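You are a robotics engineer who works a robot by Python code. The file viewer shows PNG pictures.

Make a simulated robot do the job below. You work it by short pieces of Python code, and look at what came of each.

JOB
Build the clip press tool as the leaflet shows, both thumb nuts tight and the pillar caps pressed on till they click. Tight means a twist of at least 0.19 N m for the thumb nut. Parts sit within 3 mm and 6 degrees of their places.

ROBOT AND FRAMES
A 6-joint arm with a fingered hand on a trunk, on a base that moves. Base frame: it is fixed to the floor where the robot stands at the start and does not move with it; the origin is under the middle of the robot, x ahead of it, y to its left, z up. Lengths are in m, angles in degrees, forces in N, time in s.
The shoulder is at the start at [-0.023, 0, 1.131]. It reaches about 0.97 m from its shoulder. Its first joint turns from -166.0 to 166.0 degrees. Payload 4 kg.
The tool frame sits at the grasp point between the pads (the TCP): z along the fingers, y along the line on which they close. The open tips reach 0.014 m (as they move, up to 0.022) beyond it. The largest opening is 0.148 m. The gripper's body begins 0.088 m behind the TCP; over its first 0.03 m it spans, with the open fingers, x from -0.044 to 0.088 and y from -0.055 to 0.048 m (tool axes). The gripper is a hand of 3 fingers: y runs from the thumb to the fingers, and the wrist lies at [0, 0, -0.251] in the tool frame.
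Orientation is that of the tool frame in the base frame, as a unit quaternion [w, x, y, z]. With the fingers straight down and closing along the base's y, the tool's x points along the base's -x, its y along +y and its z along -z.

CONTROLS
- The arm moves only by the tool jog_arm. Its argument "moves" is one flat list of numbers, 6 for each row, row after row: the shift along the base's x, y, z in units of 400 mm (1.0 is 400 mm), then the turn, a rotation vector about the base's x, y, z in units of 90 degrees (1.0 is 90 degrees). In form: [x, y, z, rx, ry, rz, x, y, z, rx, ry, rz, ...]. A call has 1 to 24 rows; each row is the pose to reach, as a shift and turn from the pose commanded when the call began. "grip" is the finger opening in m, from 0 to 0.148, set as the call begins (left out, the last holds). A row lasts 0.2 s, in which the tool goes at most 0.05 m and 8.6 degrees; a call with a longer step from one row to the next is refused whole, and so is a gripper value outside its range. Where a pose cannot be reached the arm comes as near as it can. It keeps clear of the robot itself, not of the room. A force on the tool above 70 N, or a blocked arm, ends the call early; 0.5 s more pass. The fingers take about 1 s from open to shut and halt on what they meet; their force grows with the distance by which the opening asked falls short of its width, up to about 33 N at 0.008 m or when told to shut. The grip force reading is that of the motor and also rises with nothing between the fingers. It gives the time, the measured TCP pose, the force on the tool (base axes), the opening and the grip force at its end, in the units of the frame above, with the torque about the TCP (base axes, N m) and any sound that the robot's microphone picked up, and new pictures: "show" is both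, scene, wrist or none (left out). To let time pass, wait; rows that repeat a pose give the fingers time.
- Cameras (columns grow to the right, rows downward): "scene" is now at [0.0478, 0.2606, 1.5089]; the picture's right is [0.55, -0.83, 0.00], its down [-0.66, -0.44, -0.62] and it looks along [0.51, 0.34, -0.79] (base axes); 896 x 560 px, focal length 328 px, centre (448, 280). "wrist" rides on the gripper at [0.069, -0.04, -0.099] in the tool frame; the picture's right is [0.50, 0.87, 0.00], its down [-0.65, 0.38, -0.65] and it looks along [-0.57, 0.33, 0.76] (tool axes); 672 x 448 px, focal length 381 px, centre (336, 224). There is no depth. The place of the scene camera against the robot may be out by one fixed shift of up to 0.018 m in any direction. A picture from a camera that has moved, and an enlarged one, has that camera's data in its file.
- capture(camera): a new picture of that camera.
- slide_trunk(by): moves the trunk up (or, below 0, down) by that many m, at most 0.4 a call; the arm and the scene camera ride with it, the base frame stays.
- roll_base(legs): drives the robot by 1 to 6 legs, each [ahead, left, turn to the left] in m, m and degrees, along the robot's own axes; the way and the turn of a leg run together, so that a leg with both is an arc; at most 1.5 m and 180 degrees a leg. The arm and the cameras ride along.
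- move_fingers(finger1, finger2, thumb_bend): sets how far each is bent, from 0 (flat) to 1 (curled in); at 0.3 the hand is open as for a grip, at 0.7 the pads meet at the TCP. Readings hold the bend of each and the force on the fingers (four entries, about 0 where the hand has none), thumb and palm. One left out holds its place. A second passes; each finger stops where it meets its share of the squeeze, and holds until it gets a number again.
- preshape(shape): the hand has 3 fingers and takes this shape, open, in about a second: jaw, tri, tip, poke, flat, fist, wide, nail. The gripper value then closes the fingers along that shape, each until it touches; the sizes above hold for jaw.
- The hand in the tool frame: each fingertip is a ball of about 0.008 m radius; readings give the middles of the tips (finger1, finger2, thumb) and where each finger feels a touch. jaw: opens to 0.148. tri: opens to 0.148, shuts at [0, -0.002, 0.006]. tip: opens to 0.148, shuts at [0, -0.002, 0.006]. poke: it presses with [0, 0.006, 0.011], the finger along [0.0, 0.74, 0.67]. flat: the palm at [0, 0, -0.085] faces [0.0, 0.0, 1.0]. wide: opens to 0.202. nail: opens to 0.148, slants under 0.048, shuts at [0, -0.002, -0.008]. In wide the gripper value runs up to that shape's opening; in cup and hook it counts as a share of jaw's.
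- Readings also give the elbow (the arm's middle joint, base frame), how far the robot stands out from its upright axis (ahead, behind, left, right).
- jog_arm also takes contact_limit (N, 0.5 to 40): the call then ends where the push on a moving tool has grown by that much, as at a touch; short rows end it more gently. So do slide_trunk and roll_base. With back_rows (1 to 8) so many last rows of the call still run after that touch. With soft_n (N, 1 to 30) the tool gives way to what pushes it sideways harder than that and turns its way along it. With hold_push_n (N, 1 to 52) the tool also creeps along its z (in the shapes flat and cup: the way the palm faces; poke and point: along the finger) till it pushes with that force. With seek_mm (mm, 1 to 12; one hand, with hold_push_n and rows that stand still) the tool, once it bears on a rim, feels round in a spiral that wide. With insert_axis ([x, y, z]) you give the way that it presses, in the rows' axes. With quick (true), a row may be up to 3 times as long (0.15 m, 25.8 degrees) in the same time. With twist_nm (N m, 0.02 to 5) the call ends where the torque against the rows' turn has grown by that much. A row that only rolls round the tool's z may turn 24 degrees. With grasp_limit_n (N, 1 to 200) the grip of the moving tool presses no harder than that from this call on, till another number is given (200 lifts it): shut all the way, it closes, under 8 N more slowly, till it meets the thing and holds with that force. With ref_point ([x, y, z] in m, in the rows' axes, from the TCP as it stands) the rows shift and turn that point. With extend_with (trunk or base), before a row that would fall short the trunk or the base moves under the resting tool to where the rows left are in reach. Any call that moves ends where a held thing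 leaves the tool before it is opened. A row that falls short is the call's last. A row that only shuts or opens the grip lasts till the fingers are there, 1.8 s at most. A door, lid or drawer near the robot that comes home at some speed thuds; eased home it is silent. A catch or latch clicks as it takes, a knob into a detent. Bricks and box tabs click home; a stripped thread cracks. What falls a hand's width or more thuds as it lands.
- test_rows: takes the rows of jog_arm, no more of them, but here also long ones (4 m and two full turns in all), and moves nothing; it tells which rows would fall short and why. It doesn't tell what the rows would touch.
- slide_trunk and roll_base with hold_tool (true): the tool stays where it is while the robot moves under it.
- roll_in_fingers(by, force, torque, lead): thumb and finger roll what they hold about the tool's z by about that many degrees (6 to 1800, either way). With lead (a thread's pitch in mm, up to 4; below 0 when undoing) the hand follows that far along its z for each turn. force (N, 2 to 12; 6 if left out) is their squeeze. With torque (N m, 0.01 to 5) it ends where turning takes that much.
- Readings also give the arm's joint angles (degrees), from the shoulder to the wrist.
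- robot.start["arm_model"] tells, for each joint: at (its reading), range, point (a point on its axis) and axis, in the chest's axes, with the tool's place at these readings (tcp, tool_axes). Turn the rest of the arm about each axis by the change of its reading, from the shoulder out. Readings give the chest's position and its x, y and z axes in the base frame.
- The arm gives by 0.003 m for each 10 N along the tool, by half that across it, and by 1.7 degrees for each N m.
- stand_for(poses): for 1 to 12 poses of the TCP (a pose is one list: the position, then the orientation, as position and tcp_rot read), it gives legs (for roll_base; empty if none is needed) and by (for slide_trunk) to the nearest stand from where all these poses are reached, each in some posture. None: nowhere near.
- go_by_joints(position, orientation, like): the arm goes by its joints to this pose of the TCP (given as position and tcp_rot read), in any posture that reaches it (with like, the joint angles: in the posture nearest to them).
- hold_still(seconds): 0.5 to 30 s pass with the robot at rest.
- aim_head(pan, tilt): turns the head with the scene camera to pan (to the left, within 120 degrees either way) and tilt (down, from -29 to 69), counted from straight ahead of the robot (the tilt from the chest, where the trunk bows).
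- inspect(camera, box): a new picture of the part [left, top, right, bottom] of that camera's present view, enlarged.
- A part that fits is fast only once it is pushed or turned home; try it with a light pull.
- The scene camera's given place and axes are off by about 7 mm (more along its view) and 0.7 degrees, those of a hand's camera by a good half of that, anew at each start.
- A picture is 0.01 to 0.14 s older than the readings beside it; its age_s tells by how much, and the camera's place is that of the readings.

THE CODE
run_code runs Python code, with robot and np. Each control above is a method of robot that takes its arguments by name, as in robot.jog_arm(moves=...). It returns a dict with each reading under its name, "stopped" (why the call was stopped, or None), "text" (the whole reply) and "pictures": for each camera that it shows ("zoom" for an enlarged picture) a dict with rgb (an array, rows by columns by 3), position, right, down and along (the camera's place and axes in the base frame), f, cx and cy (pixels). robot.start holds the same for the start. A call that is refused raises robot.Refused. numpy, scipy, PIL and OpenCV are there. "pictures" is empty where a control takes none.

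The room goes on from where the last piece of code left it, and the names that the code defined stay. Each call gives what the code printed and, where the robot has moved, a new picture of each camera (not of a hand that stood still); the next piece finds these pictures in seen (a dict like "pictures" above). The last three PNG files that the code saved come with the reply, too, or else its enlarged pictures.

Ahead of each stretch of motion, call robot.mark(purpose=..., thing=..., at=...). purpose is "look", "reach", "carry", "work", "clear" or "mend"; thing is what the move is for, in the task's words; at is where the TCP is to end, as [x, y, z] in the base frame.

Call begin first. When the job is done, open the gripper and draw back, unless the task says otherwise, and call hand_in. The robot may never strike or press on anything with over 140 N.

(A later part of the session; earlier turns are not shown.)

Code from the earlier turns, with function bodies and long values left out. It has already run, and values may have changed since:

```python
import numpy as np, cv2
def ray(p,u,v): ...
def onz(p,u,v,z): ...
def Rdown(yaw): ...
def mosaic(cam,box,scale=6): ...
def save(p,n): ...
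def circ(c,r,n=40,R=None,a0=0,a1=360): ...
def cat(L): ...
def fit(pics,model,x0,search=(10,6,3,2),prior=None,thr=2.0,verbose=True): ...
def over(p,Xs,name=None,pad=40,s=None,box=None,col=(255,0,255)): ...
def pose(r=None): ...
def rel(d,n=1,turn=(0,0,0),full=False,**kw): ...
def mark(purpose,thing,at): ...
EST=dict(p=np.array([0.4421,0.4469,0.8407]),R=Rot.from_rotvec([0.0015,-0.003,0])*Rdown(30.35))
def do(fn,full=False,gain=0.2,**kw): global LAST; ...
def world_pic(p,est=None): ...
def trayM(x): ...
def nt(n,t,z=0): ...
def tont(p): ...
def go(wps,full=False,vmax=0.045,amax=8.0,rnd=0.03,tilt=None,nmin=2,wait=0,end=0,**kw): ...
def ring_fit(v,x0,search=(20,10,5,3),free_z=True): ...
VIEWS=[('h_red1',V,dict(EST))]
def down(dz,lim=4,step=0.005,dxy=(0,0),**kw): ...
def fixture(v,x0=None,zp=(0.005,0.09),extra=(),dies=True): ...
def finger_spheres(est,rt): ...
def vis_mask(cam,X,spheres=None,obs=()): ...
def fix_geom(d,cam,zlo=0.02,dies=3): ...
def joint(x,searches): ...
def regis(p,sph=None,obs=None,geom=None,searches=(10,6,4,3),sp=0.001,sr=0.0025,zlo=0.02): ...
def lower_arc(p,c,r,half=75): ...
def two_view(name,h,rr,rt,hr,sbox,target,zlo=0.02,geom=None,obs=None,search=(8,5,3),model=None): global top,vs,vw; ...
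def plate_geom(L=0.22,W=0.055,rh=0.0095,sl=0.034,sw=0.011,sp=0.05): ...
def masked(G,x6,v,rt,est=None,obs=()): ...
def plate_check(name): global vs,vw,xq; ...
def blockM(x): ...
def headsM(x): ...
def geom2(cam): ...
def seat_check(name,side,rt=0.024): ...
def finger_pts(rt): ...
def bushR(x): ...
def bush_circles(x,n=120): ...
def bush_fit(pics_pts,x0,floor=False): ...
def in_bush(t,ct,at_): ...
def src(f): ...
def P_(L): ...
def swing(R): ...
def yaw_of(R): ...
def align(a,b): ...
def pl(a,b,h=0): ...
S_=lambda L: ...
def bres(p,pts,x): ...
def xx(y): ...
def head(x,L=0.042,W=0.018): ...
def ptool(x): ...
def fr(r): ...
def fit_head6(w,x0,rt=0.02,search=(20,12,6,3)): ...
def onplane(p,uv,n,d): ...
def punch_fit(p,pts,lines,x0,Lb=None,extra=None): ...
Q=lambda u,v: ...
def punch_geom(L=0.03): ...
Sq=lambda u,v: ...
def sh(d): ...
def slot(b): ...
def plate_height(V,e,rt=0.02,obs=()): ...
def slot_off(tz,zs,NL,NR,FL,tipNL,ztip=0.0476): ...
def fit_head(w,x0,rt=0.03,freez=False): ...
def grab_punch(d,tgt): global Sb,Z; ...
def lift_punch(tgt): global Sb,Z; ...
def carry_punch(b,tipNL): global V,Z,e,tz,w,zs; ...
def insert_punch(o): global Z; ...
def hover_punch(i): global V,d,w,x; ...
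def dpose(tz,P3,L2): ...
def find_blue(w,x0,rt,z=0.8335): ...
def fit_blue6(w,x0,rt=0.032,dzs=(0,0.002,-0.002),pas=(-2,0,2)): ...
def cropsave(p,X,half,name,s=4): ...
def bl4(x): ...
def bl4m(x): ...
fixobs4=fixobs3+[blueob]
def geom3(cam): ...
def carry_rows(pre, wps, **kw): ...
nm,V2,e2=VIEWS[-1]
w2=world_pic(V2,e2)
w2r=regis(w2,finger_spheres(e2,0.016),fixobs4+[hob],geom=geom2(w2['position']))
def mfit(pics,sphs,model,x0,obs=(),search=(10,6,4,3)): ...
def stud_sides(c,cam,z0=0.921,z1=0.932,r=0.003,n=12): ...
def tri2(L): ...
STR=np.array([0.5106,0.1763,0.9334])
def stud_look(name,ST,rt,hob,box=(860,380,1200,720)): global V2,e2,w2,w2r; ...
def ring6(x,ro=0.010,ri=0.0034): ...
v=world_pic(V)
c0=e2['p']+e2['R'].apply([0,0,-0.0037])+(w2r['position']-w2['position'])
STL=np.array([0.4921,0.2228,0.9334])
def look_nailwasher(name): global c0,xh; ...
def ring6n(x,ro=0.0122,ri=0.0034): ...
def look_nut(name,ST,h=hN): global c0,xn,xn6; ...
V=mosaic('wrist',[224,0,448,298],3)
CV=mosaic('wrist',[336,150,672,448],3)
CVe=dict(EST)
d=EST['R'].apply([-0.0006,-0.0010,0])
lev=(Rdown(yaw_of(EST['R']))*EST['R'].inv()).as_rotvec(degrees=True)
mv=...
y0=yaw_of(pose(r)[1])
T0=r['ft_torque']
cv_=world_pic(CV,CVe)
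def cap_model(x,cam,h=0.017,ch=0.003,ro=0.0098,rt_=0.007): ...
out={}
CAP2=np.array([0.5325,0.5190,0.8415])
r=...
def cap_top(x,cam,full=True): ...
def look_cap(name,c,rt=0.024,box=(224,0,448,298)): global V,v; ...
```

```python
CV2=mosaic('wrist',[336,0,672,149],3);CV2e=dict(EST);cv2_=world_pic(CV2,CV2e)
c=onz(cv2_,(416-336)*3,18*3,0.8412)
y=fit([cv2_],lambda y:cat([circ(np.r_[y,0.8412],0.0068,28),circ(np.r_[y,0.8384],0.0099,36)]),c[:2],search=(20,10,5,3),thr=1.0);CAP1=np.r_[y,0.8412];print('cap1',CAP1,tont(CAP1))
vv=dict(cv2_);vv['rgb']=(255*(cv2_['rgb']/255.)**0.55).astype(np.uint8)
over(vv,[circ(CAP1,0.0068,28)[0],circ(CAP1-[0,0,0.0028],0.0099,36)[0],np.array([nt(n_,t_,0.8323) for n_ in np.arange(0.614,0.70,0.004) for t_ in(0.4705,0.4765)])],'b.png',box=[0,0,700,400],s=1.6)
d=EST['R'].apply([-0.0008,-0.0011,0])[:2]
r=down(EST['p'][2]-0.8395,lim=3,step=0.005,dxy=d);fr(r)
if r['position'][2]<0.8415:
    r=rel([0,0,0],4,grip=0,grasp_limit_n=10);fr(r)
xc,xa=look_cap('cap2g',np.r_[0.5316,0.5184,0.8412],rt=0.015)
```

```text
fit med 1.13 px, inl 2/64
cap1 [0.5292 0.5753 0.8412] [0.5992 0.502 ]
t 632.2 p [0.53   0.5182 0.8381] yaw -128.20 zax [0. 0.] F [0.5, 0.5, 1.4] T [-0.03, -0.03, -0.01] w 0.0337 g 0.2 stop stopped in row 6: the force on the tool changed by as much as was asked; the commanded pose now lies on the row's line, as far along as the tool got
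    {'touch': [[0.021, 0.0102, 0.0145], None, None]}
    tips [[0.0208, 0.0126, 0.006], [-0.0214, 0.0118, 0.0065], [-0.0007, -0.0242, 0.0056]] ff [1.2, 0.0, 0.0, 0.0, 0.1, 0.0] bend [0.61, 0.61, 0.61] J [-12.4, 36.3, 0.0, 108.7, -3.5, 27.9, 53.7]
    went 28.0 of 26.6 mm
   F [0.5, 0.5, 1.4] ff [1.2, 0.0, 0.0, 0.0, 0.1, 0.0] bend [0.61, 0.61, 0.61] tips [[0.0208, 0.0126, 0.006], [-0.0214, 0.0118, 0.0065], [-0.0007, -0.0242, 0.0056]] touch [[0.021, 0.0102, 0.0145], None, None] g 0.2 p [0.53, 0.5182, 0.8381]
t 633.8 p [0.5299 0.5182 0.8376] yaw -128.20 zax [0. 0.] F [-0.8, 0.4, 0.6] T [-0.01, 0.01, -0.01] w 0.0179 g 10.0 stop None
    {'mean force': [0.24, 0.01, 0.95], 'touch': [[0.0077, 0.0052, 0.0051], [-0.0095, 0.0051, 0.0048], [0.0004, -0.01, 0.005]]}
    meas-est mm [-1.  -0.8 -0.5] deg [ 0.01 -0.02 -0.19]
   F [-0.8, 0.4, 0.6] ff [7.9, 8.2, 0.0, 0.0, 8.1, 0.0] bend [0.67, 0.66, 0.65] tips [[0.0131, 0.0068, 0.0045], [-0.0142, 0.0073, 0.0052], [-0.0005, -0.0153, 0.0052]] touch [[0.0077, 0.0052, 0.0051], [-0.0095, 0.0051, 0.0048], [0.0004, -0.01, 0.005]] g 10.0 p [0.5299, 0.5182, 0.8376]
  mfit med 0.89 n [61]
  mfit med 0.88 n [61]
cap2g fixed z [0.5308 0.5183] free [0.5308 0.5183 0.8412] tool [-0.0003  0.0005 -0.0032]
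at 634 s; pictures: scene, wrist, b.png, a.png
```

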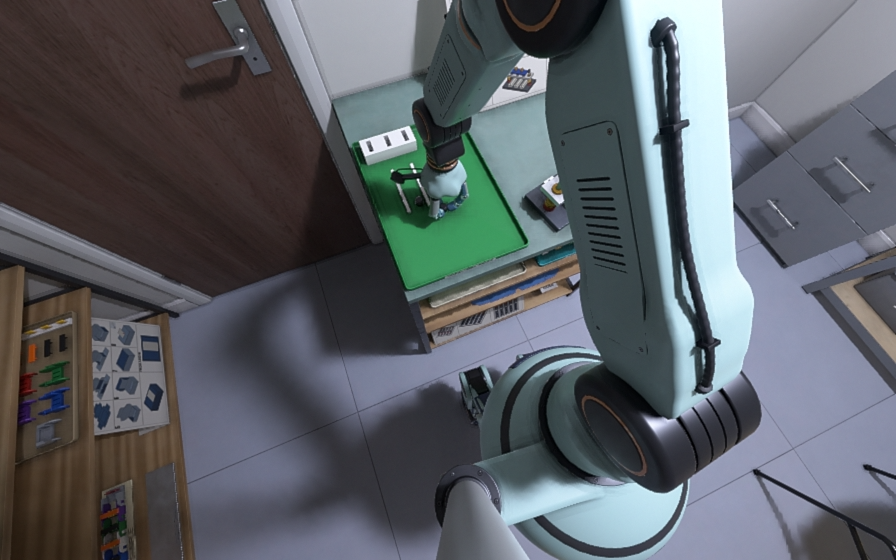

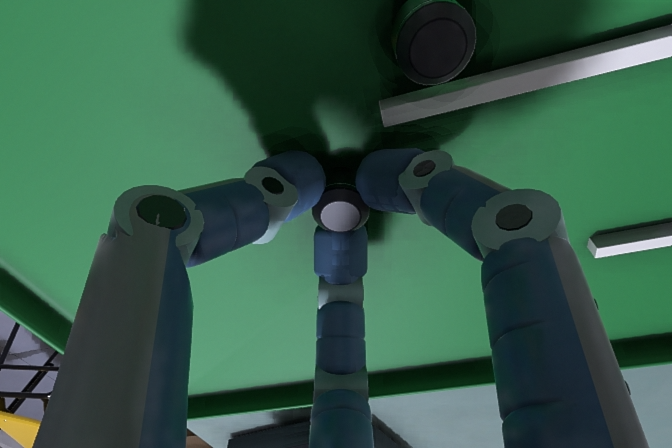

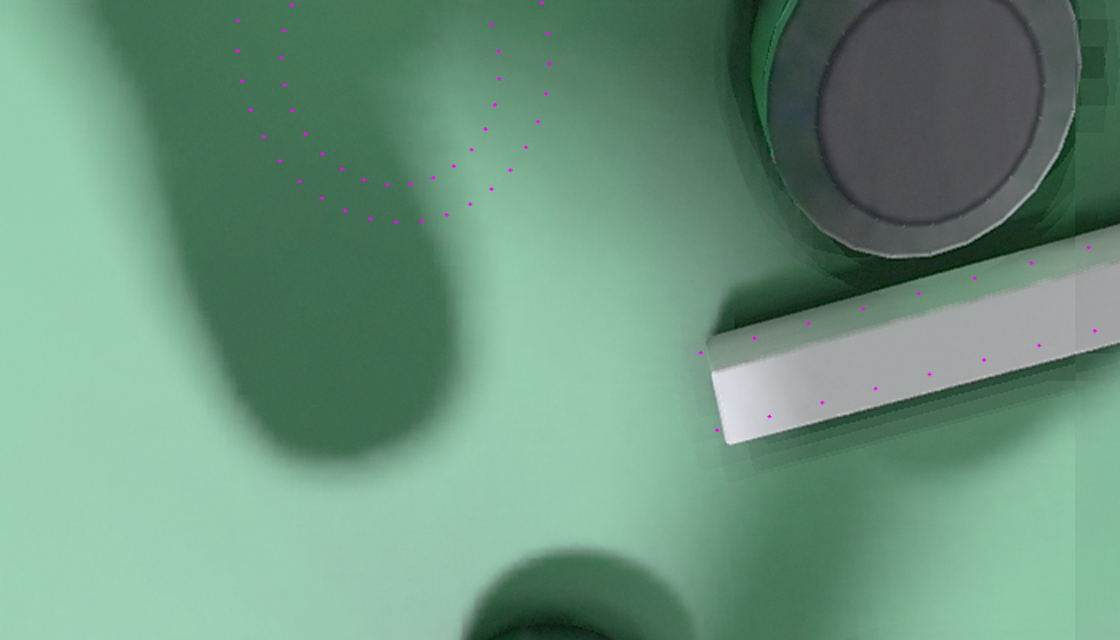

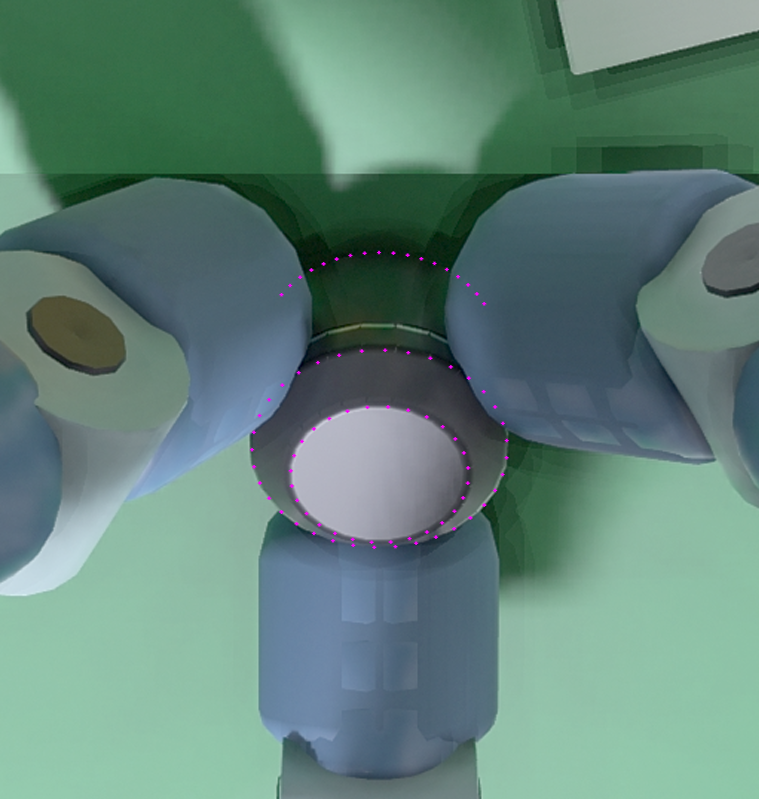

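```python
c=onz(cv2_,582,66,0.8412)
y=fit([cv2_],lambda y:cat([circ(np.r_[y,0.8412],0.0068,28),circ(np.r_[y,0.8384],0.0099,36)]),c[:2],search=(10,5,3),thr=1.0);CAP1=np.r_[y,0.8412];print('cap1',CAP1,tont(CAP1))
print('rail1 corners',tont(onz(cv2_,712/1.6,372/1.6,0.8323)),tont(onz(cv2_,728/1.6,444/1.6,0.8323)),tont(onz(cv2_,1118/1.6,264/1.6,0.8323)))
PR=np.array([0.5339,0.1163,0.9362]);PL_=np.array([0.4682,0.2839,0.9362])
hC=np.array([-0.0001,0.0007,-0.003])
tg=PR[:2]-Rdown(-8).apply(hC)[:2]-np.array([0.0008,0.0003])
mark('carry','pillar cap',np.r_[tg,0.937])
r=carry_rows([0.008],[(np.r_[EST['p'][:2],0.89],-124),(np.r_[0.54,0.33,0.975],-70),(np.r_[tg,0.975],-8),(np.r_[tg,0.955],-8)]);fr(r)
fixobs5=fixobs4+[('c',STL,0.0125,0.92,0.935),('c',STR,0.0125,0.92,0.935)]
def look_capon(name,P,h=hC):
    global xc,xca,c0,w2r,w2,e2,V2
    V2=mosaic('wrist',[0,0,672,448],3);e2=dict(EST);VIEWS.append((name,V2,e2));w2=world_pic(V2,e2)
    w2r=regis(w2,finger_spheres(e2,0.015),fixobs5+[('c',e2['p'],0.010,e2['p'][2]-0.0135,e2['p'][2]+0.003)],geom=geom2(w2['position']))
    c0=e2['p']+e2['R'].apply(h)+(w2r['position']-w2['position'])
    sph=finger_spheres(e2,0.015);sph=(sph[0],sph[1]-0.0035);cam=w2r['position']
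    xc=mfit([w2r],[sph],lambda y:cap_top(np.r_[y,c0[2]],cam),c0[:2],search=(14,8,4,3))
    xca=mfit([w2r],[sph],lambda y:cap_top(y,cam),np.r_[xc,c0[2]],search=(4,3))
    print('cap top fixed z',xc,c0[2],'free',xca,'\noffset mm',(P[:2]-xc)*1000,(P-xca)*1000,'tool',e2['R'].inv().apply(xca-e2['p']-(w2r['position']-w2['position'])))
    vv=dict(w2r);vv['rgb']=(255*(w2r['rgb']/255.)**0.7).astype(np.uint8)
    over(vv,[circ(P,0.0049,16)[0],stud_sides(P,cam,0.911,0.932,0.006)[0],circ(np.r_[P[:2],0.910],0.013,40)[0],cap_top(np.r_[xc,c0[2]],cam)[0]],'a.png',box=[820,330,1240,750],s=2.4)
look_capon('cap2_h',PR)
```

```text
fit med 0.53 px, inl 29/64
cap1 [0.5625 0.5684 0.8412] [0.6313 0.4908]
rail1 corners [0.6145 0.4749] [0.6146 0.4692] [0.6439 0.4748]
t 638.0 p [0.5329 0.1162 0.9552] yaw -7.80 zax [-0.0057  0.0044] F [0.5, 0.2, 0.9] T [-0.01, 0.01, 0.0] w 0.0179 g 9.9 stop None
    {'touch': [[0.0077, 0.0048, 0.0039], [-0.0086, 0.0048, 0.0046], [-0.0004, -0.0097, 0.0044]]}
    meas-est mm [-0.   0.9  0.2] deg [0.25 0.33 0.2 ]
   F [0.5, 0.2, 0.9] ff [8.1, 8.1, 0.1, 0.0, 8.0, 0.1] bend [0.67, 0.66, 0.65] tips [[0.0131, 0.0068, 0.0045], [-0.0142, 0.0073, 0.0052], [-0.0005, -0.0153, 0.0052]] touch [[0.0077, 0.0048, 0.0039], [-0.0086, 0.0048, 0.0046], [-0.0004, -0.0097, 0.0044]] g 9.9 p [0.5329, 0.1162, 0.9552]
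  regis n 117 med 1.03 shift mm [0.7 1.4 1.6] rot mrad [ 0.4  2.7 -1.8]
  mfit med 0.68 n [63]
  mfit med 0.98 n [64]
cap top fixed z [0.5342 0.1177] 0.959615717885354 free [0.5337 0.1176 0.9603] 
offset mm [-0.2623 -1.4428] [  0.1991  -1.281  -24.1457] tool [-0.      0.0007 -0.0037]
at 638 s; pictures: scene, wrist, a.png
```

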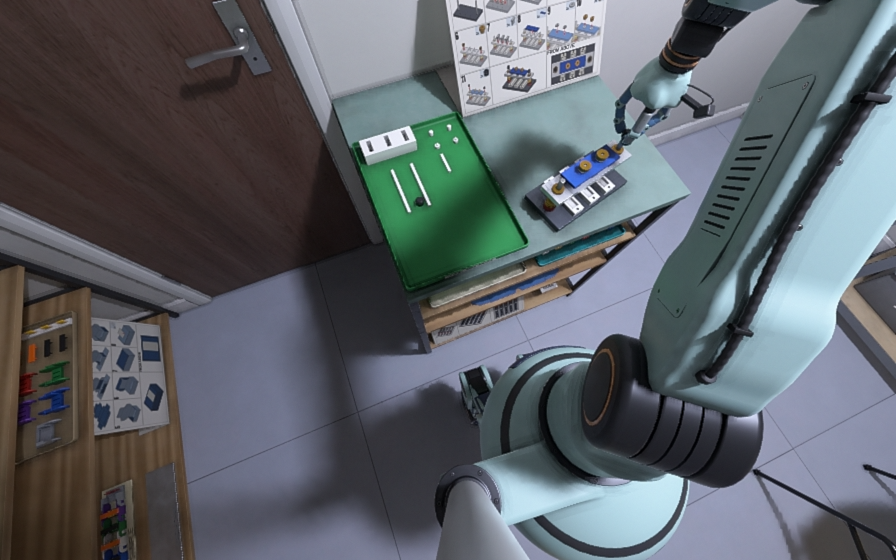

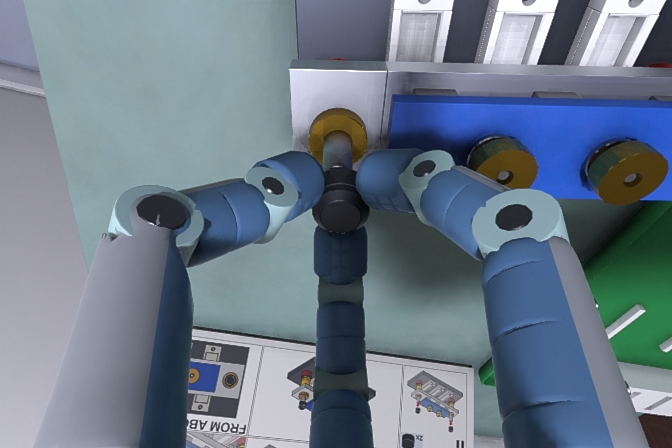

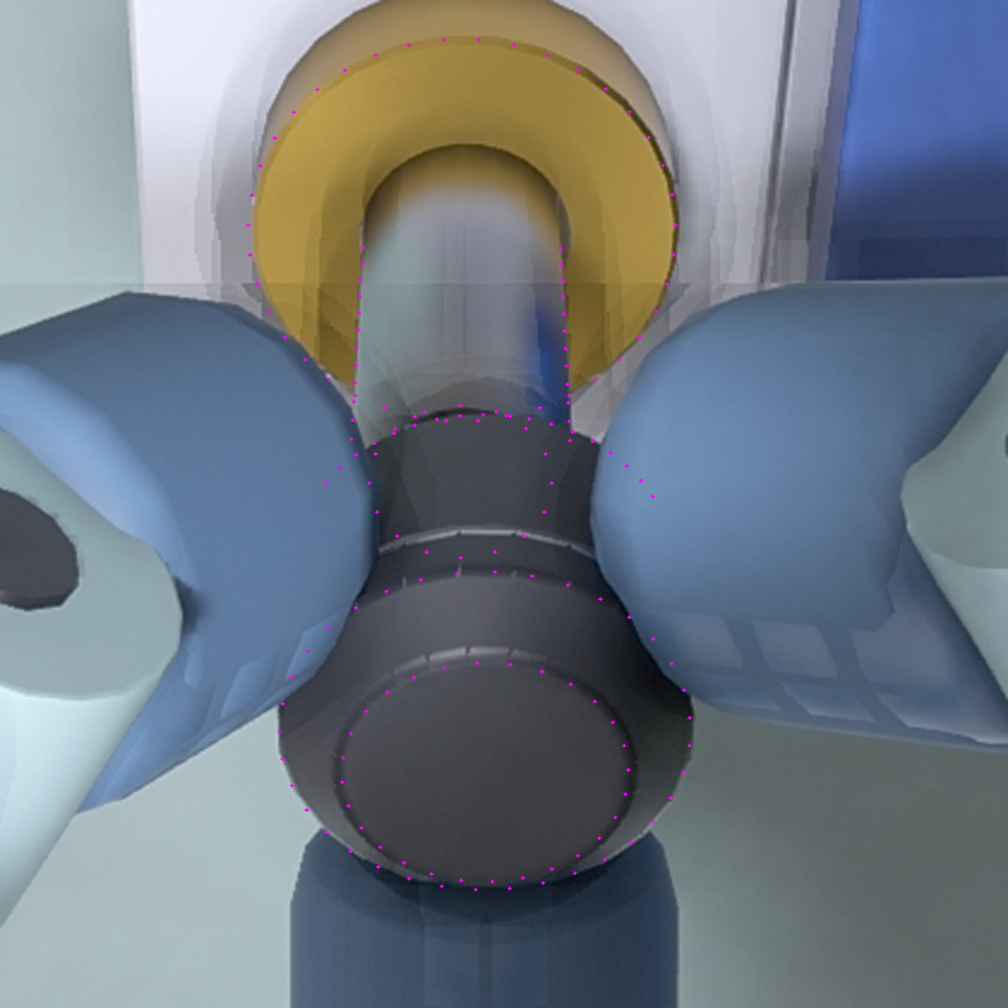

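```python
r=down(0.022,lim=4,step=0.0028,dxy=(-0.0002,-0.0014));fr(r);print([ (k,r[k]) for k in r if 'sound' in k or 'hear' in k])
look_capon('cap2_on',PR)
```

```text
t 640.2 p [0.5325 0.1164 0.9389] yaw -7.91 zax [-0.0039  0.0023] F [0.4, 0.5, 2.0] T [0.0, -0.01, 0.02] w 0.0179 g 10.1 stop stopped in row 8: the force on the tool changed by as much as was asked; the commanded pose now lies on the row's line, as far along as the tool got
    {'touch': [[0.0095, 0.0045, 0.0042], [-0.0097, 0.0048, 0.0042], [0.0005, -0.0101, 0.0034]]}
    tips [[0.0134, 0.0065, 0.0052], [-0.0127, 0.0067, 0.005], [-0.0005, -0.0153, 0.0052]] ff [8.5, 8.7, 0.0, 0.0, 8.7, 0.0] bend [0.67, 0.67, 0.65] J [33.1, 35.0, 0.0, 90.2, 5.2, 49.1, -118.4]
    went 16.1 of 22.0 mm
   F [0.4, 0.5, 2.0] ff [8.5, 8.7, 0.0, 0.0, 8.7, 0.0] bend [0.67, 0.67, 0.65] tips [[0.0134, 0.0065, 0.0052], [-0.0127, 0.0067, 0.005], [-0.0005, -0.0153, 0.0052]] touch [[0.0095, 0.0045, 0.0042], [-0.0097, 0.0048, 0.0042], [0.0005, -0.0101, 0.0034]] g 10.1 p [0.5325, 0.1164, 0.9389]
[]
  regis n 75 med 1.37 shift mm [ 0.3  1.5 -0.1] rot mrad [-0.7  1.1  0.2]
  mfit med 0.75 n [57]
  mfit med 0.92 n [61]
cap top fixed z [0.5337 0.1161] 0.9417590354013982 free [0.5329 0.1158 0.943 ] 
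offset mm [0.1719 0.2156] [ 0.9578  0.5166 -6.8103] tool [ 0.0001  0.0002 -0.0043]
at 640 s; pictures: scene, wrist, a.png
```

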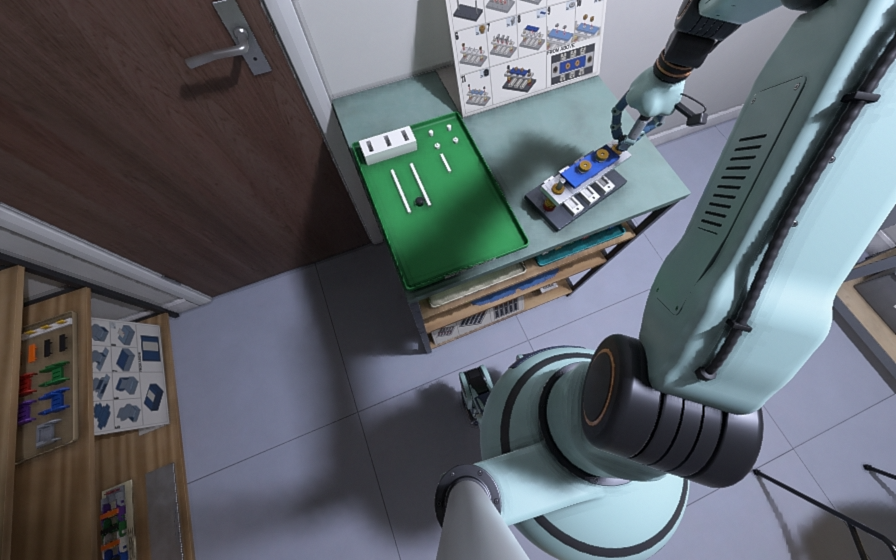

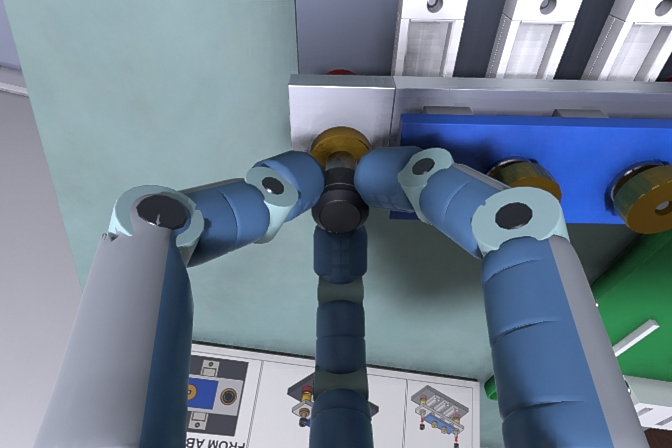

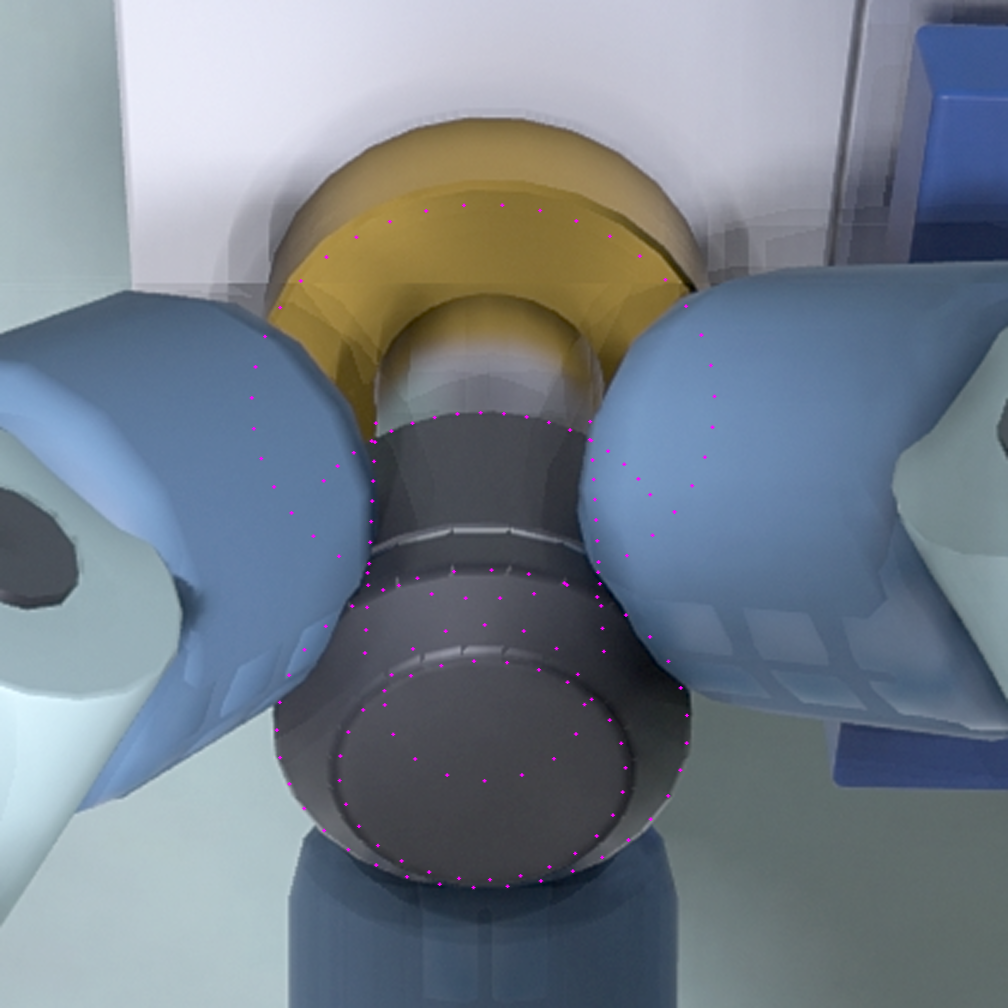

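```python
mark('work','pillar cap',np.r_[EST['p'][:2],0.934])
zc0=EST['p'][2]
mv=[0.0]*6
for i in range(1,8): mv+=[0,0,-0.0018*i/0.4,0,0,0]
r=do(robot.jog_arm,True,moves=[float(x) for x in mv],contact_limit=24,grasp_limit_n=26);fr(r)
print([ (k,r[k]) for k in r if k not in ('text','pictures') and ('sound' in k or 'hear' in k or 'mic' in k)]);print(r['text'][-500:])
if r['stopped'] is None: EST['p']=np.r_[EST['p'][:2],r['position'][2]]
look_capon('cap2_pr',PR)
```

```text
t 642.2 p [0.5334 0.1148 0.9341] yaw -7.91 zax [-0.0001 -0.002 ] F [-1.4, 1.7, 20.9] T [0.04, 0.03, 0.02] w 0.0191 g 26.3 stop None
    {'touch': [[0.0078, 0.0055, 0.0034], [-0.0093, 0.005, 0.0039], [-0.0002, -0.0091, 0.0038]], 'heard': 'snap'}
    tips [[0.0123, 0.007, 0.0044], [-0.0132, 0.0076, 0.0034], [0.0005, -0.0127, 0.0034]] ff [27.7, 27.5, 0.1, 0.0, 26.8, 0.1] bend [0.68, 0.68, 0.65] J [33.1, 35.4, 0.0, 90.4, 5.3, 48.1, -118.5]
    meas-est mm [0.7 0.7 7.8] deg [-0.16 -0.06  0.05]
   F [-1.4, 1.7, 20.9] ff [27.7, 27.5, 0.1, 0.0, 26.8, 0.1] bend [0.68, 0.68, 0.65] tips [[0.0123, 0.007, 0.0044], [-0.0132, 0.0076, 0.0034], [0.0005, -0.0127, 0.0034]] touch [[0.0078, 0.0055, 0.0034], [-0.0093, 0.005, 0.0039], [-0.0002, -0.0091, 0.0038]] g 26.3 p [0.5334, 0.1148, 0.9341]
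[('heard', 'snap')]
[-0.0093, 0.005, 0.0039], [-0.0002, -0.0091, 0.0038]]
joint angles: [33.1, 35.4, 0.0, 90.4, 5.3, 48.1, -118.5]
elbow: [0.3027, 0.2784, 1.3855]
joints allow a turn about the tool's z of: [290.0, -50.0]
trunk travel left (down, up): [-0.28, 0.036]
robot x, y, heading: [0.0862, 0.415, 0.0]
stands out: [0.507, 0.274, 0.346, 0.362]
chest position: [0.032, 0.4147, 1.1356]
chest axes: [[0.9922, 0.0014, -0.1248], [-0.0015, 1.0, -0.0008], [0.1248, 0.001, 0.9922]]
head pan, tilt: [-15.1, 68.8]
heard: snap
  regis n 77 med 1.27 shift mm [-0.6  0.1  0.2] rot mrad [ 1.2  0.7 -1.2]
  mfit med 0.94 n [31]
  mfit med 0.67 n [33]
cap top fixed z [0.5328 0.1158] 0.9373077087324359 free [0.5321 0.1155 0.9383] 
offset mm [1.1188 0.5042] [ 1.7714  0.8169 -2.0824] tool [ 0.0001  0.0013 -0.004 ]
at 642 s; pictures: scene, wrist, a.png
```

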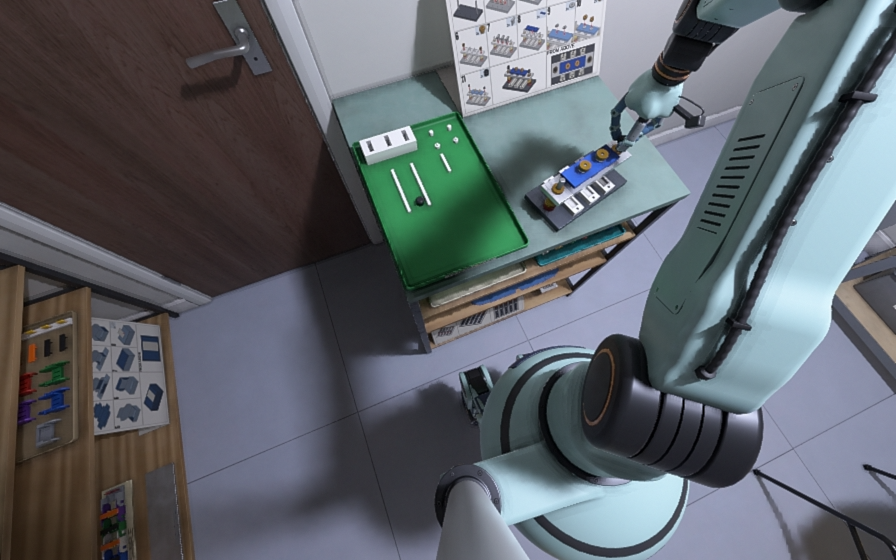

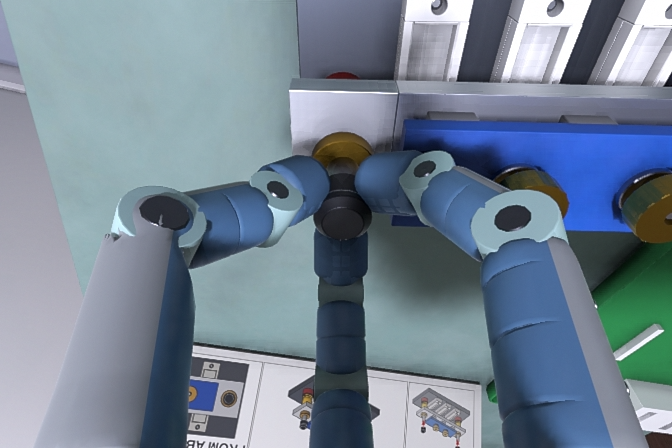

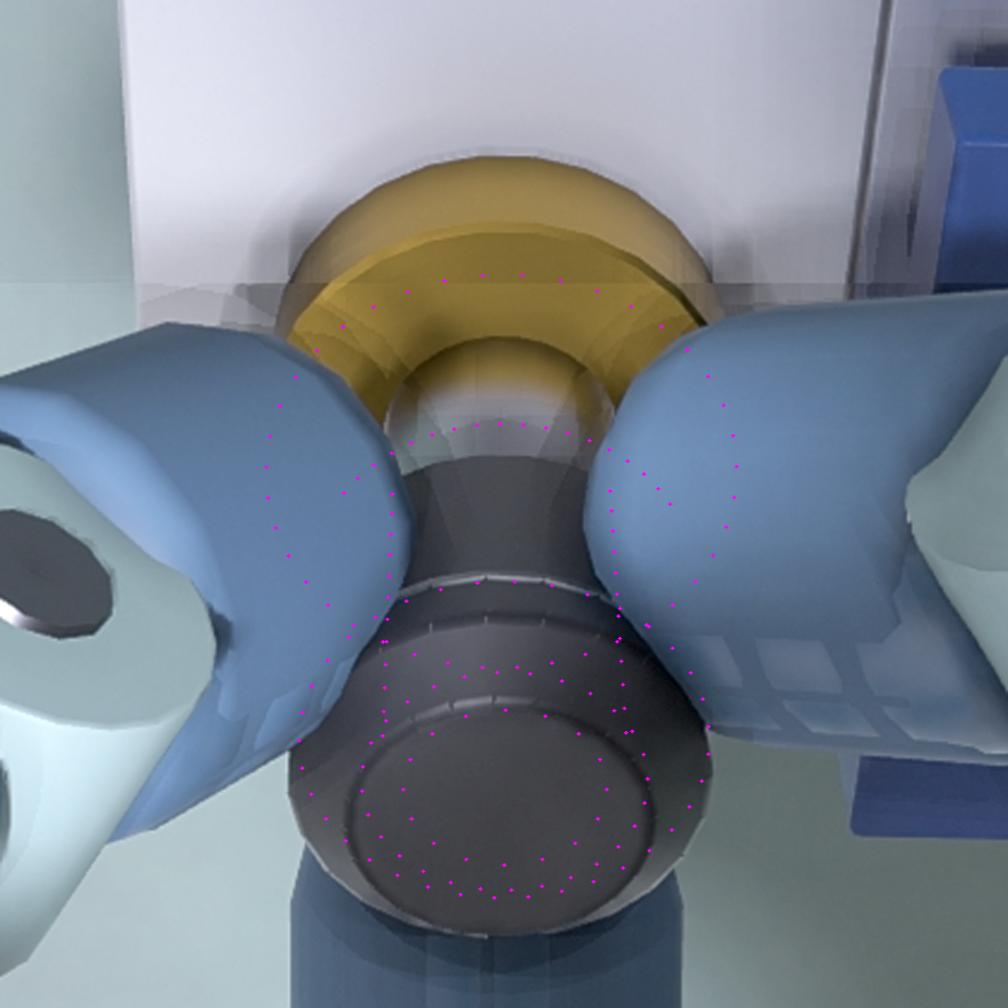

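```python
EST['p']=np.r_[EST['p'][:2],zc0-0.0126]
r=rel([0,0,0.008],2,grasp_limit_n=14);fr(r)
lim=3.5+max(0,r['contact_force'][2]) if r['contact_force'][2]>0 else 3.5
r=rel([0,0,0.008],6,contact_limit=float(min(lim,7)));fr(r);print(r['stopped'],r.get('heard'))
V=mosaic('wrist',[224,0,448,298],3);VIEWS.append(('cap2_pull',V,dict(EST)))
im=V['rgb'][330:750,148:568];save(cv2.resize((255*(im/255.)**0.7).astype(np.uint8),(1008,1008),interpolation=cv2.INTER_CUBIC),'a.png')
```

```text
t 643.0 p [0.5328 0.1165 0.9351] yaw -7.91 zax [-0.0019  0.0021] F [-0.9, 0.5, 5.5] T [0.06, 0.0, -0.02] w 0.019 g 14.2 stop None
    {'touch': [[0.0077, 0.0048, 0.0046], [-0.009, 0.0054, 0.0034], [0.0006, -0.0095, 0.0037]]}
    meas-est mm [0.1 2.4 0.8] deg [0.07 0.04 0.05]
   F [-0.9, 0.5, 5.5] ff [14.7, 14.3, 0.0, 0.1, 12.4, 0.0] bend [0.67, 0.67, 0.65] tips [[0.012, 0.0063, 0.0052], [-0.0132, 0.0076, 0.0034], [-0.0003, -0.0142, 0.0037]] touch [[0.0077, 0.0048, 0.0046], [-0.009, 0.0054, 0.0034], [0.0006, -0.0095, 0.0037]] g 14.2 p [0.5328, 0.1165, 0.9351]
t 644.7 p [0.5323 0.1158 0.9371] yaw -7.91 zax [-0.0019  0.0021] F [0.2, 0.5, 0.5] T [0.0, -0.02, -0.01] w 0.0182 g 13.7 stop stopped in row 6: the force on the tool changed by as much as was asked; the commanded pose now lies on the row's line, as far along as the tool got
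    {'touch': [[0.0085, 0.0046, 0.0045], [-0.0093, 0.0047, 0.0035], [0.0, -0.0104, 0.0032]], 'heard': 'pop'}
   F [0.2, 0.5, 0.5] ff [11.8, 12.0, 0.1, 0.1, 11.3, 0.0] bend [0.67, 0.67, 0.65] tips [[0.012, 0.0063, 0.0052], [-0.0126, 0.0068, 0.0045], [0.0003, -0.0145, 0.0051]] touch [[0.0085, 0.0046, 0.0045], [-0.0093, 0.0047, 0.0035], [0.0, -0.0104, 0.0032]] g 13.7 p [0.5323, 0.1158, 0.9371]
stopped in row 6: the force on the tool changed by as much as was asked; the commanded pose now lies on the row's line, as far along as the tool got pop
at 645 s; pictures: scene, wrist, a.png
```

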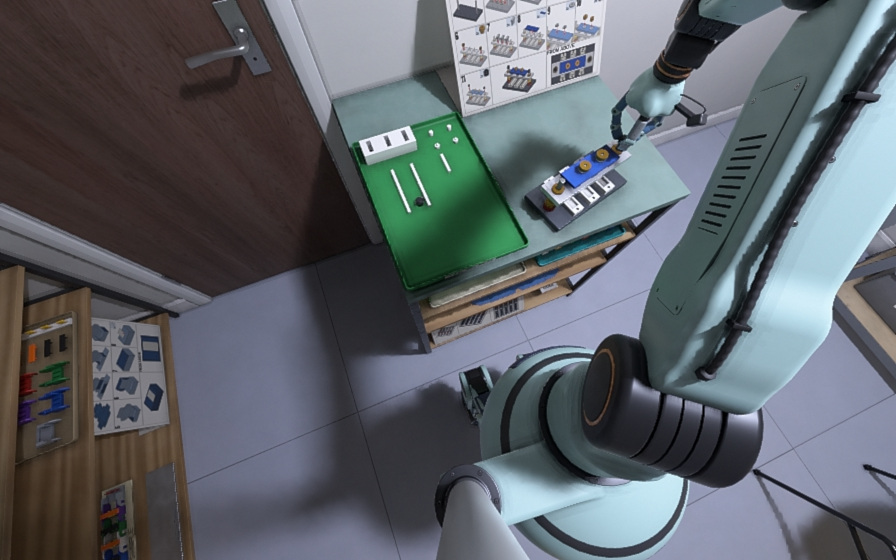

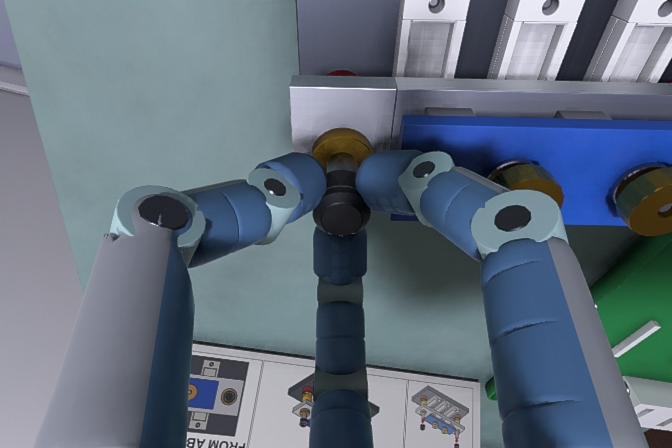

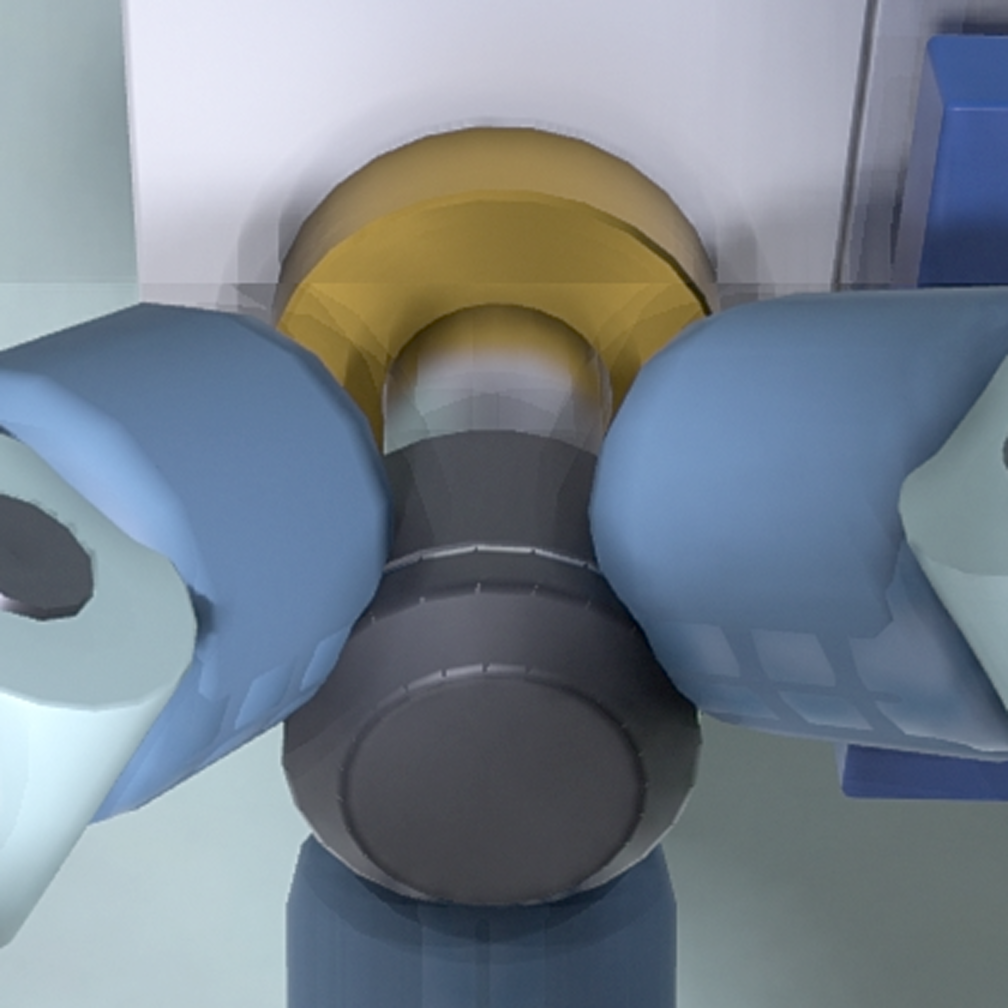

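```python
mark('mend','pillar cap',np.r_[EST['p'][:2],0.934])
r=rel([0,0,0.0115],3);fr(r);print(r.get('heard'))
r=down(0.015,lim=4,step=0.003,dxy=(0,0));fr(r);print(r.get('heard'))
V=mosaic('wrist',[224,0,448,298],3);VIEWS.append(('cap2_on2',V,dict(EST)))
im=V['rgb'][330:750,148:568];save(cv2.resize((255*(im/255.)**0.7).astype(np.uint8),(1008,1008),interpolation=cv2.INTER_CUBIC),'a.png')
```

```text
t 645.6 p [0.5343 0.1137 0.9485] yaw -7.91 zax [-0.0019  0.0021] F [1.1, 0.3, 0.2] T [0.03, 0.0, 0.0] w 0.0181 g 13.8 stop None
    {'touch': [[0.0077, 0.0048, 0.005], [-0.0088, 0.0043, 0.0037], [-0.0001, -0.01, 0.0044]]}
    meas-est mm [ 1.6 -0.4 -0.1] deg [0.07 0.04 0.05]
   F [1.1, 0.3, 0.2] ff [12.0, 12.1, 0.0, 0.0, 11.3, 0.0] bend [0.67, 0.67, 0.65] tips [[0.012, 0.0063, 0.0052], [-0.0126, 0.0068, 0.0045], [-0.0003, -0.0139, 0.0049]] touch [[0.0077, 0.0048, 0.005], [-0.0088, 0.0043, 0.0037], [-0.0001, -0.01, 0.0044]] g 13.8 p [0.5343, 0.1137, 0.9485]
None
t 647.4 p [0.5323 0.1149 0.9373] yaw -7.91 zax [-0.0039  0.0023] F [0.5, 0.6, 1.8] T [0.01, -0.01, -0.04] w 0.0181 g 14.1 stop stopped in row 5: the force on the tool changed by as much as was asked; the commanded pose now lies on the row's line, as far along as the tool got
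    {'touch': [[0.0082, 0.0058, 0.004], [-0.0092, 0.0053, 0.0034], [0.0002, -0.0088, 0.0041]]}
    tips [[0.012, 0.0063, 0.0052], [-0.0126, 0.0068, 0.0045], [-0.0003, -0.0139, 0.0049]] ff [12.6, 12.8, 0.1, 0.0, 11.7, 0.0] bend [0.67, 0.67, 0.65] J [33.2, 35.1, 0.0, 90.4, 5.3, 48.8, -118.5]
    went 11.3 of 15.0 mm
   F [0.5, 0.6, 1.8] ff [12.6, 12.8, 0.1, 0.0, 11.7, 0.0] bend [0.67, 0.67, 0.65] tips [[0.012, 0.0063, 0.0052], [-0.0126, 0.0068, 0.0045], [-0.0003, -0.0139, 0.0049]] touch [[0.0082, 0.0058, 0.004], [-0.0092, 0.0053, 0.0034], [0.0002, -0.0088, 0.0041]] g 14.1 p [0.5323, 0.1149, 0.9373]
None
at 647 s; pictures: scene, wrist, a.png
```

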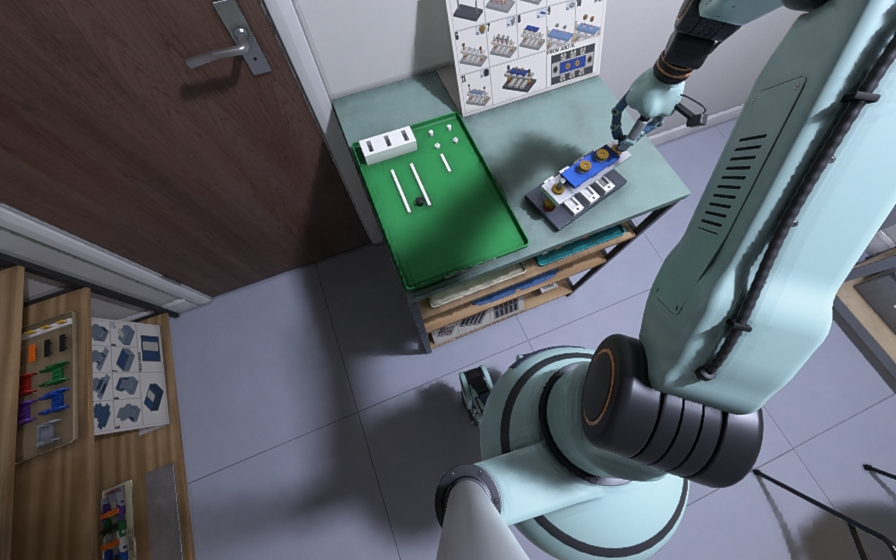

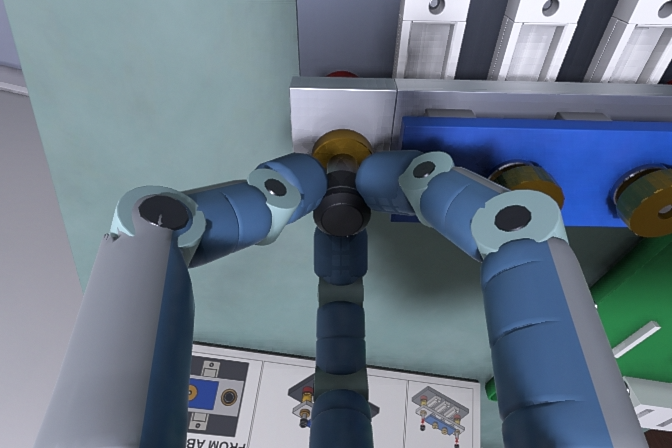

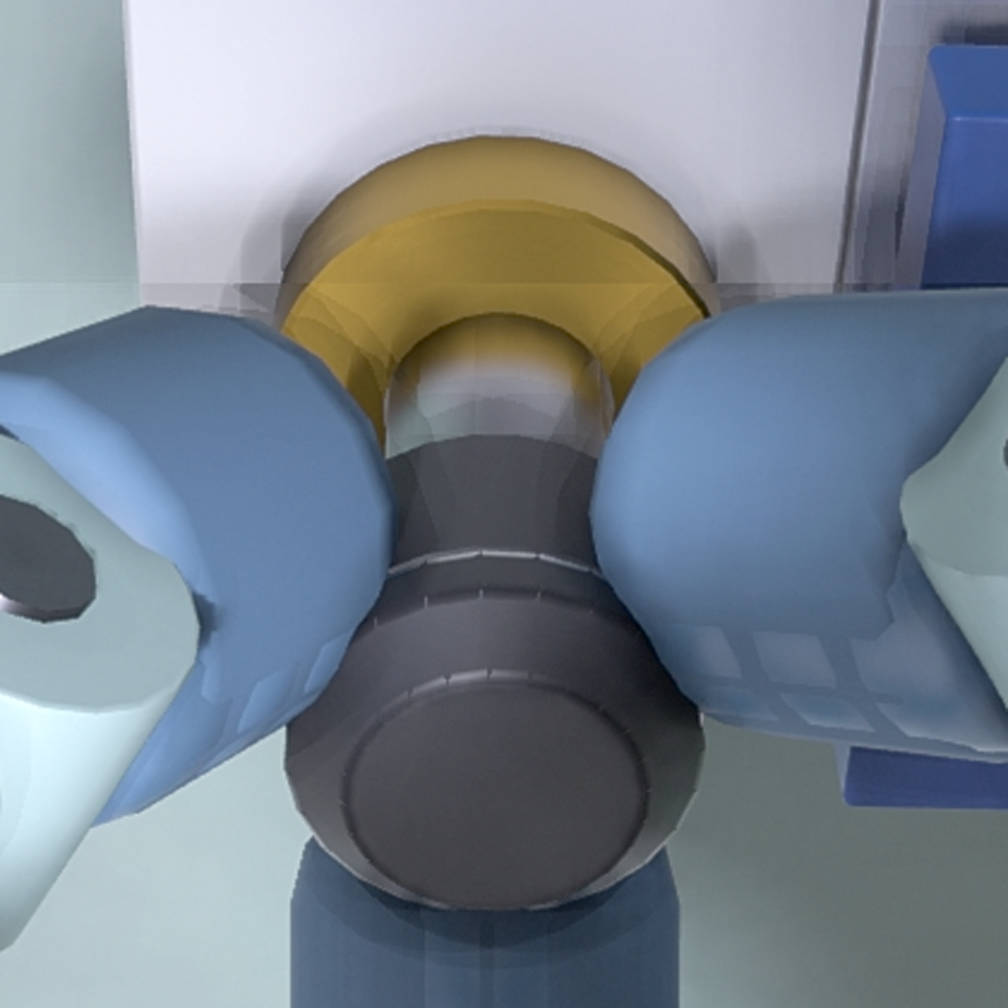

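```python
def cap_h(nm,yh,yc,x=493):
    _,Vx,ex=[v_ for v_ in VIEWS if v_[0]==nm][-1];wx=world_pic(Vx,ex)
    ox=820 if Vx['rgb'].shape[1]>1000 else 148
    Hn=onz(wx,ox+x/2.4,330+yh/2.4,0.910);cam=wx['position']
    dh=np.linalg.norm(Hn[:2]-cam[:2])+0.0062-0.0099
    o,d=ray(wx,ox+x/2.4,330+yc/2.4);t=dh/np.linalg.norm(d[:2]);return round((o+d*t)[2]*1000,2),round(ex['p'][2]*1000,1)
for a in (('cap2_on',295,412),('cap2_pr',338,457),('cap2_pull',305,430),('cap2_on2',313,434)): print(a[0],cap_h(*a))
Lz=mosaic('scene',[470,50,619,143],6)
save(cv2.resize(Lz['rgb'][60:290,170:430],(1040,920),interpolation=cv2.INTER_CUBIC),'a.png')
```

```text
cap2_on (np.float64(927.43), np.float64(938.9))
cap2_pr (np.float64(926.88), np.float64(934.1))
cap2_pull (np.float64(927.9), np.float64(937.1))
cap2_on2 (np.float64(927.51), np.float64(937.3))
at 647 s; pictures: a.png
```

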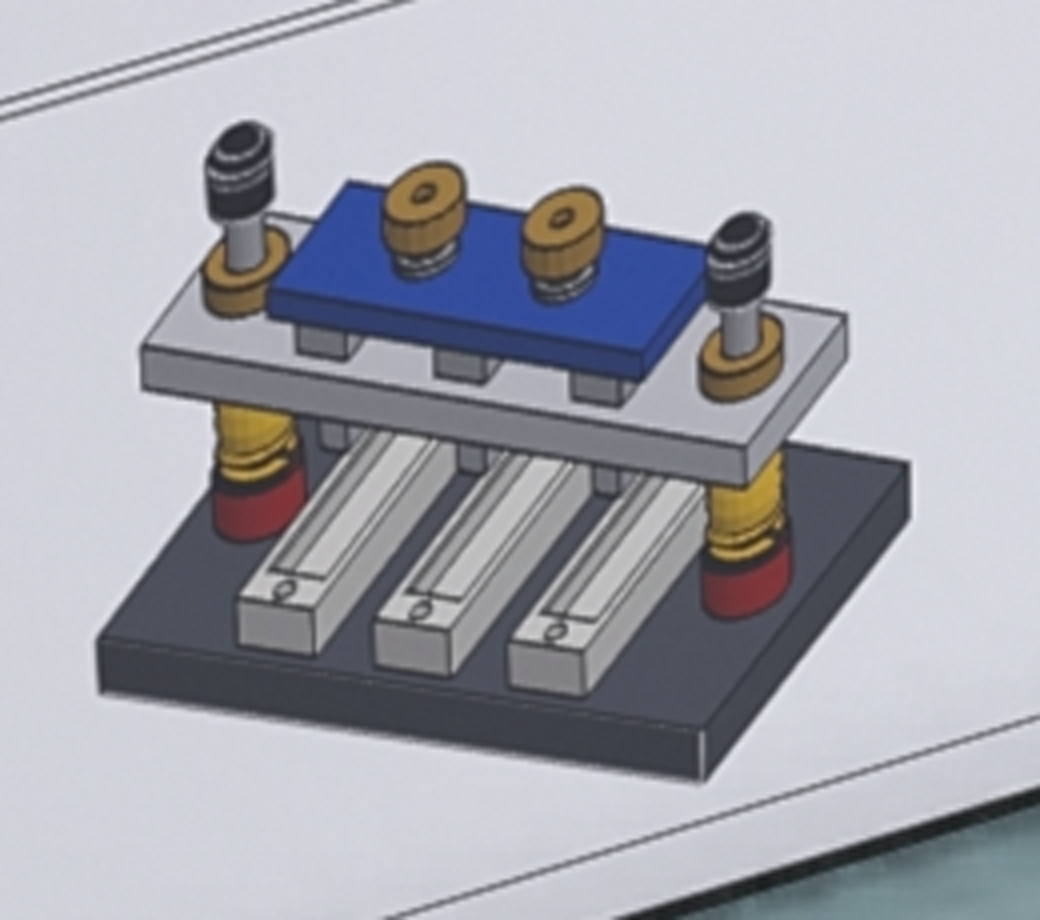

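```python
mark('work','pillar cap',np.r_[EST['p'][:2],0.934])
zc0=EST['p'][2]
mv=[0.0]*6
for i in range(1,8): mv+=[0,0,-0.0018*i/0.4,0,0,0]
r=do(robot.jog_arm,True,moves=[float(x) for x in mv],contact_limit=26,grasp_limit_n=26);fr(r);print('heard',r.get('heard'))
if r['stopped'] is None: EST['p']=np.r_[EST['p'][:2],zc0-0.0126]
V=mosaic('wrist',[224,0,448,298],3);VIEWS.append(('cap2_pr2',V,{'p':pose(r)[0],'R':EST['R']}))
im=V['rgb'][330:750,148:568];save(cv2.resize((255*(im/255.)**0.7).astype(np.uint8),(1008,1008),interpolation=cv2.INTER_CUBIC),'a.png')
```

```text
t 649.3 p [0.5334 0.1154 0.9331] yaw -7.91 zax [ 0.0019 -0.0021] F [-1.1, 1.7, 21.3] T [0.01, 0.0, -0.04] w 0.0194 g 25.9 stop None
    {'touch': [[0.0071, 0.0054, 0.0046], [-0.0084, 0.0053, 0.0041], [-0.0001, -0.0095, 0.0039]], 'heard': 'snap'}
    tips [[0.0119, 0.0068, 0.0046], [-0.0122, 0.0066, 0.004], [0.0002, -0.0132, 0.0039]] ff [27.8, 27.1, 0.0, 0.0, 27.1, 0.0] bend [0.68, 0.68, 0.65] J [33.1, 35.5, 0.0, 90.5, 5.3, 48.0, -118.5]
    meas-est mm [0.4 1.4 8.4] deg [-0.19 -0.18  0.04]
   F [-1.1, 1.7, 21.3] ff [27.8, 27.1, 0.0, 0.0, 27.1, 0.0] bend [0.68, 0.68, 0.65] tips [[0.0119, 0.0068, 0.0046], [-0.0122, 0.0066, 0.004], [0.0002, -0.0132, 0.0039]] touch [[0.0071, 0.0054, 0.0046], [-0.0084, 0.0053, 0.0041], [-0.0001, -0.0095, 0.0039]] g 25.9 p [0.5334, 0.1154, 0.9331]
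heard snap
at 649 s; pictures: scene, wrist, a.png
```

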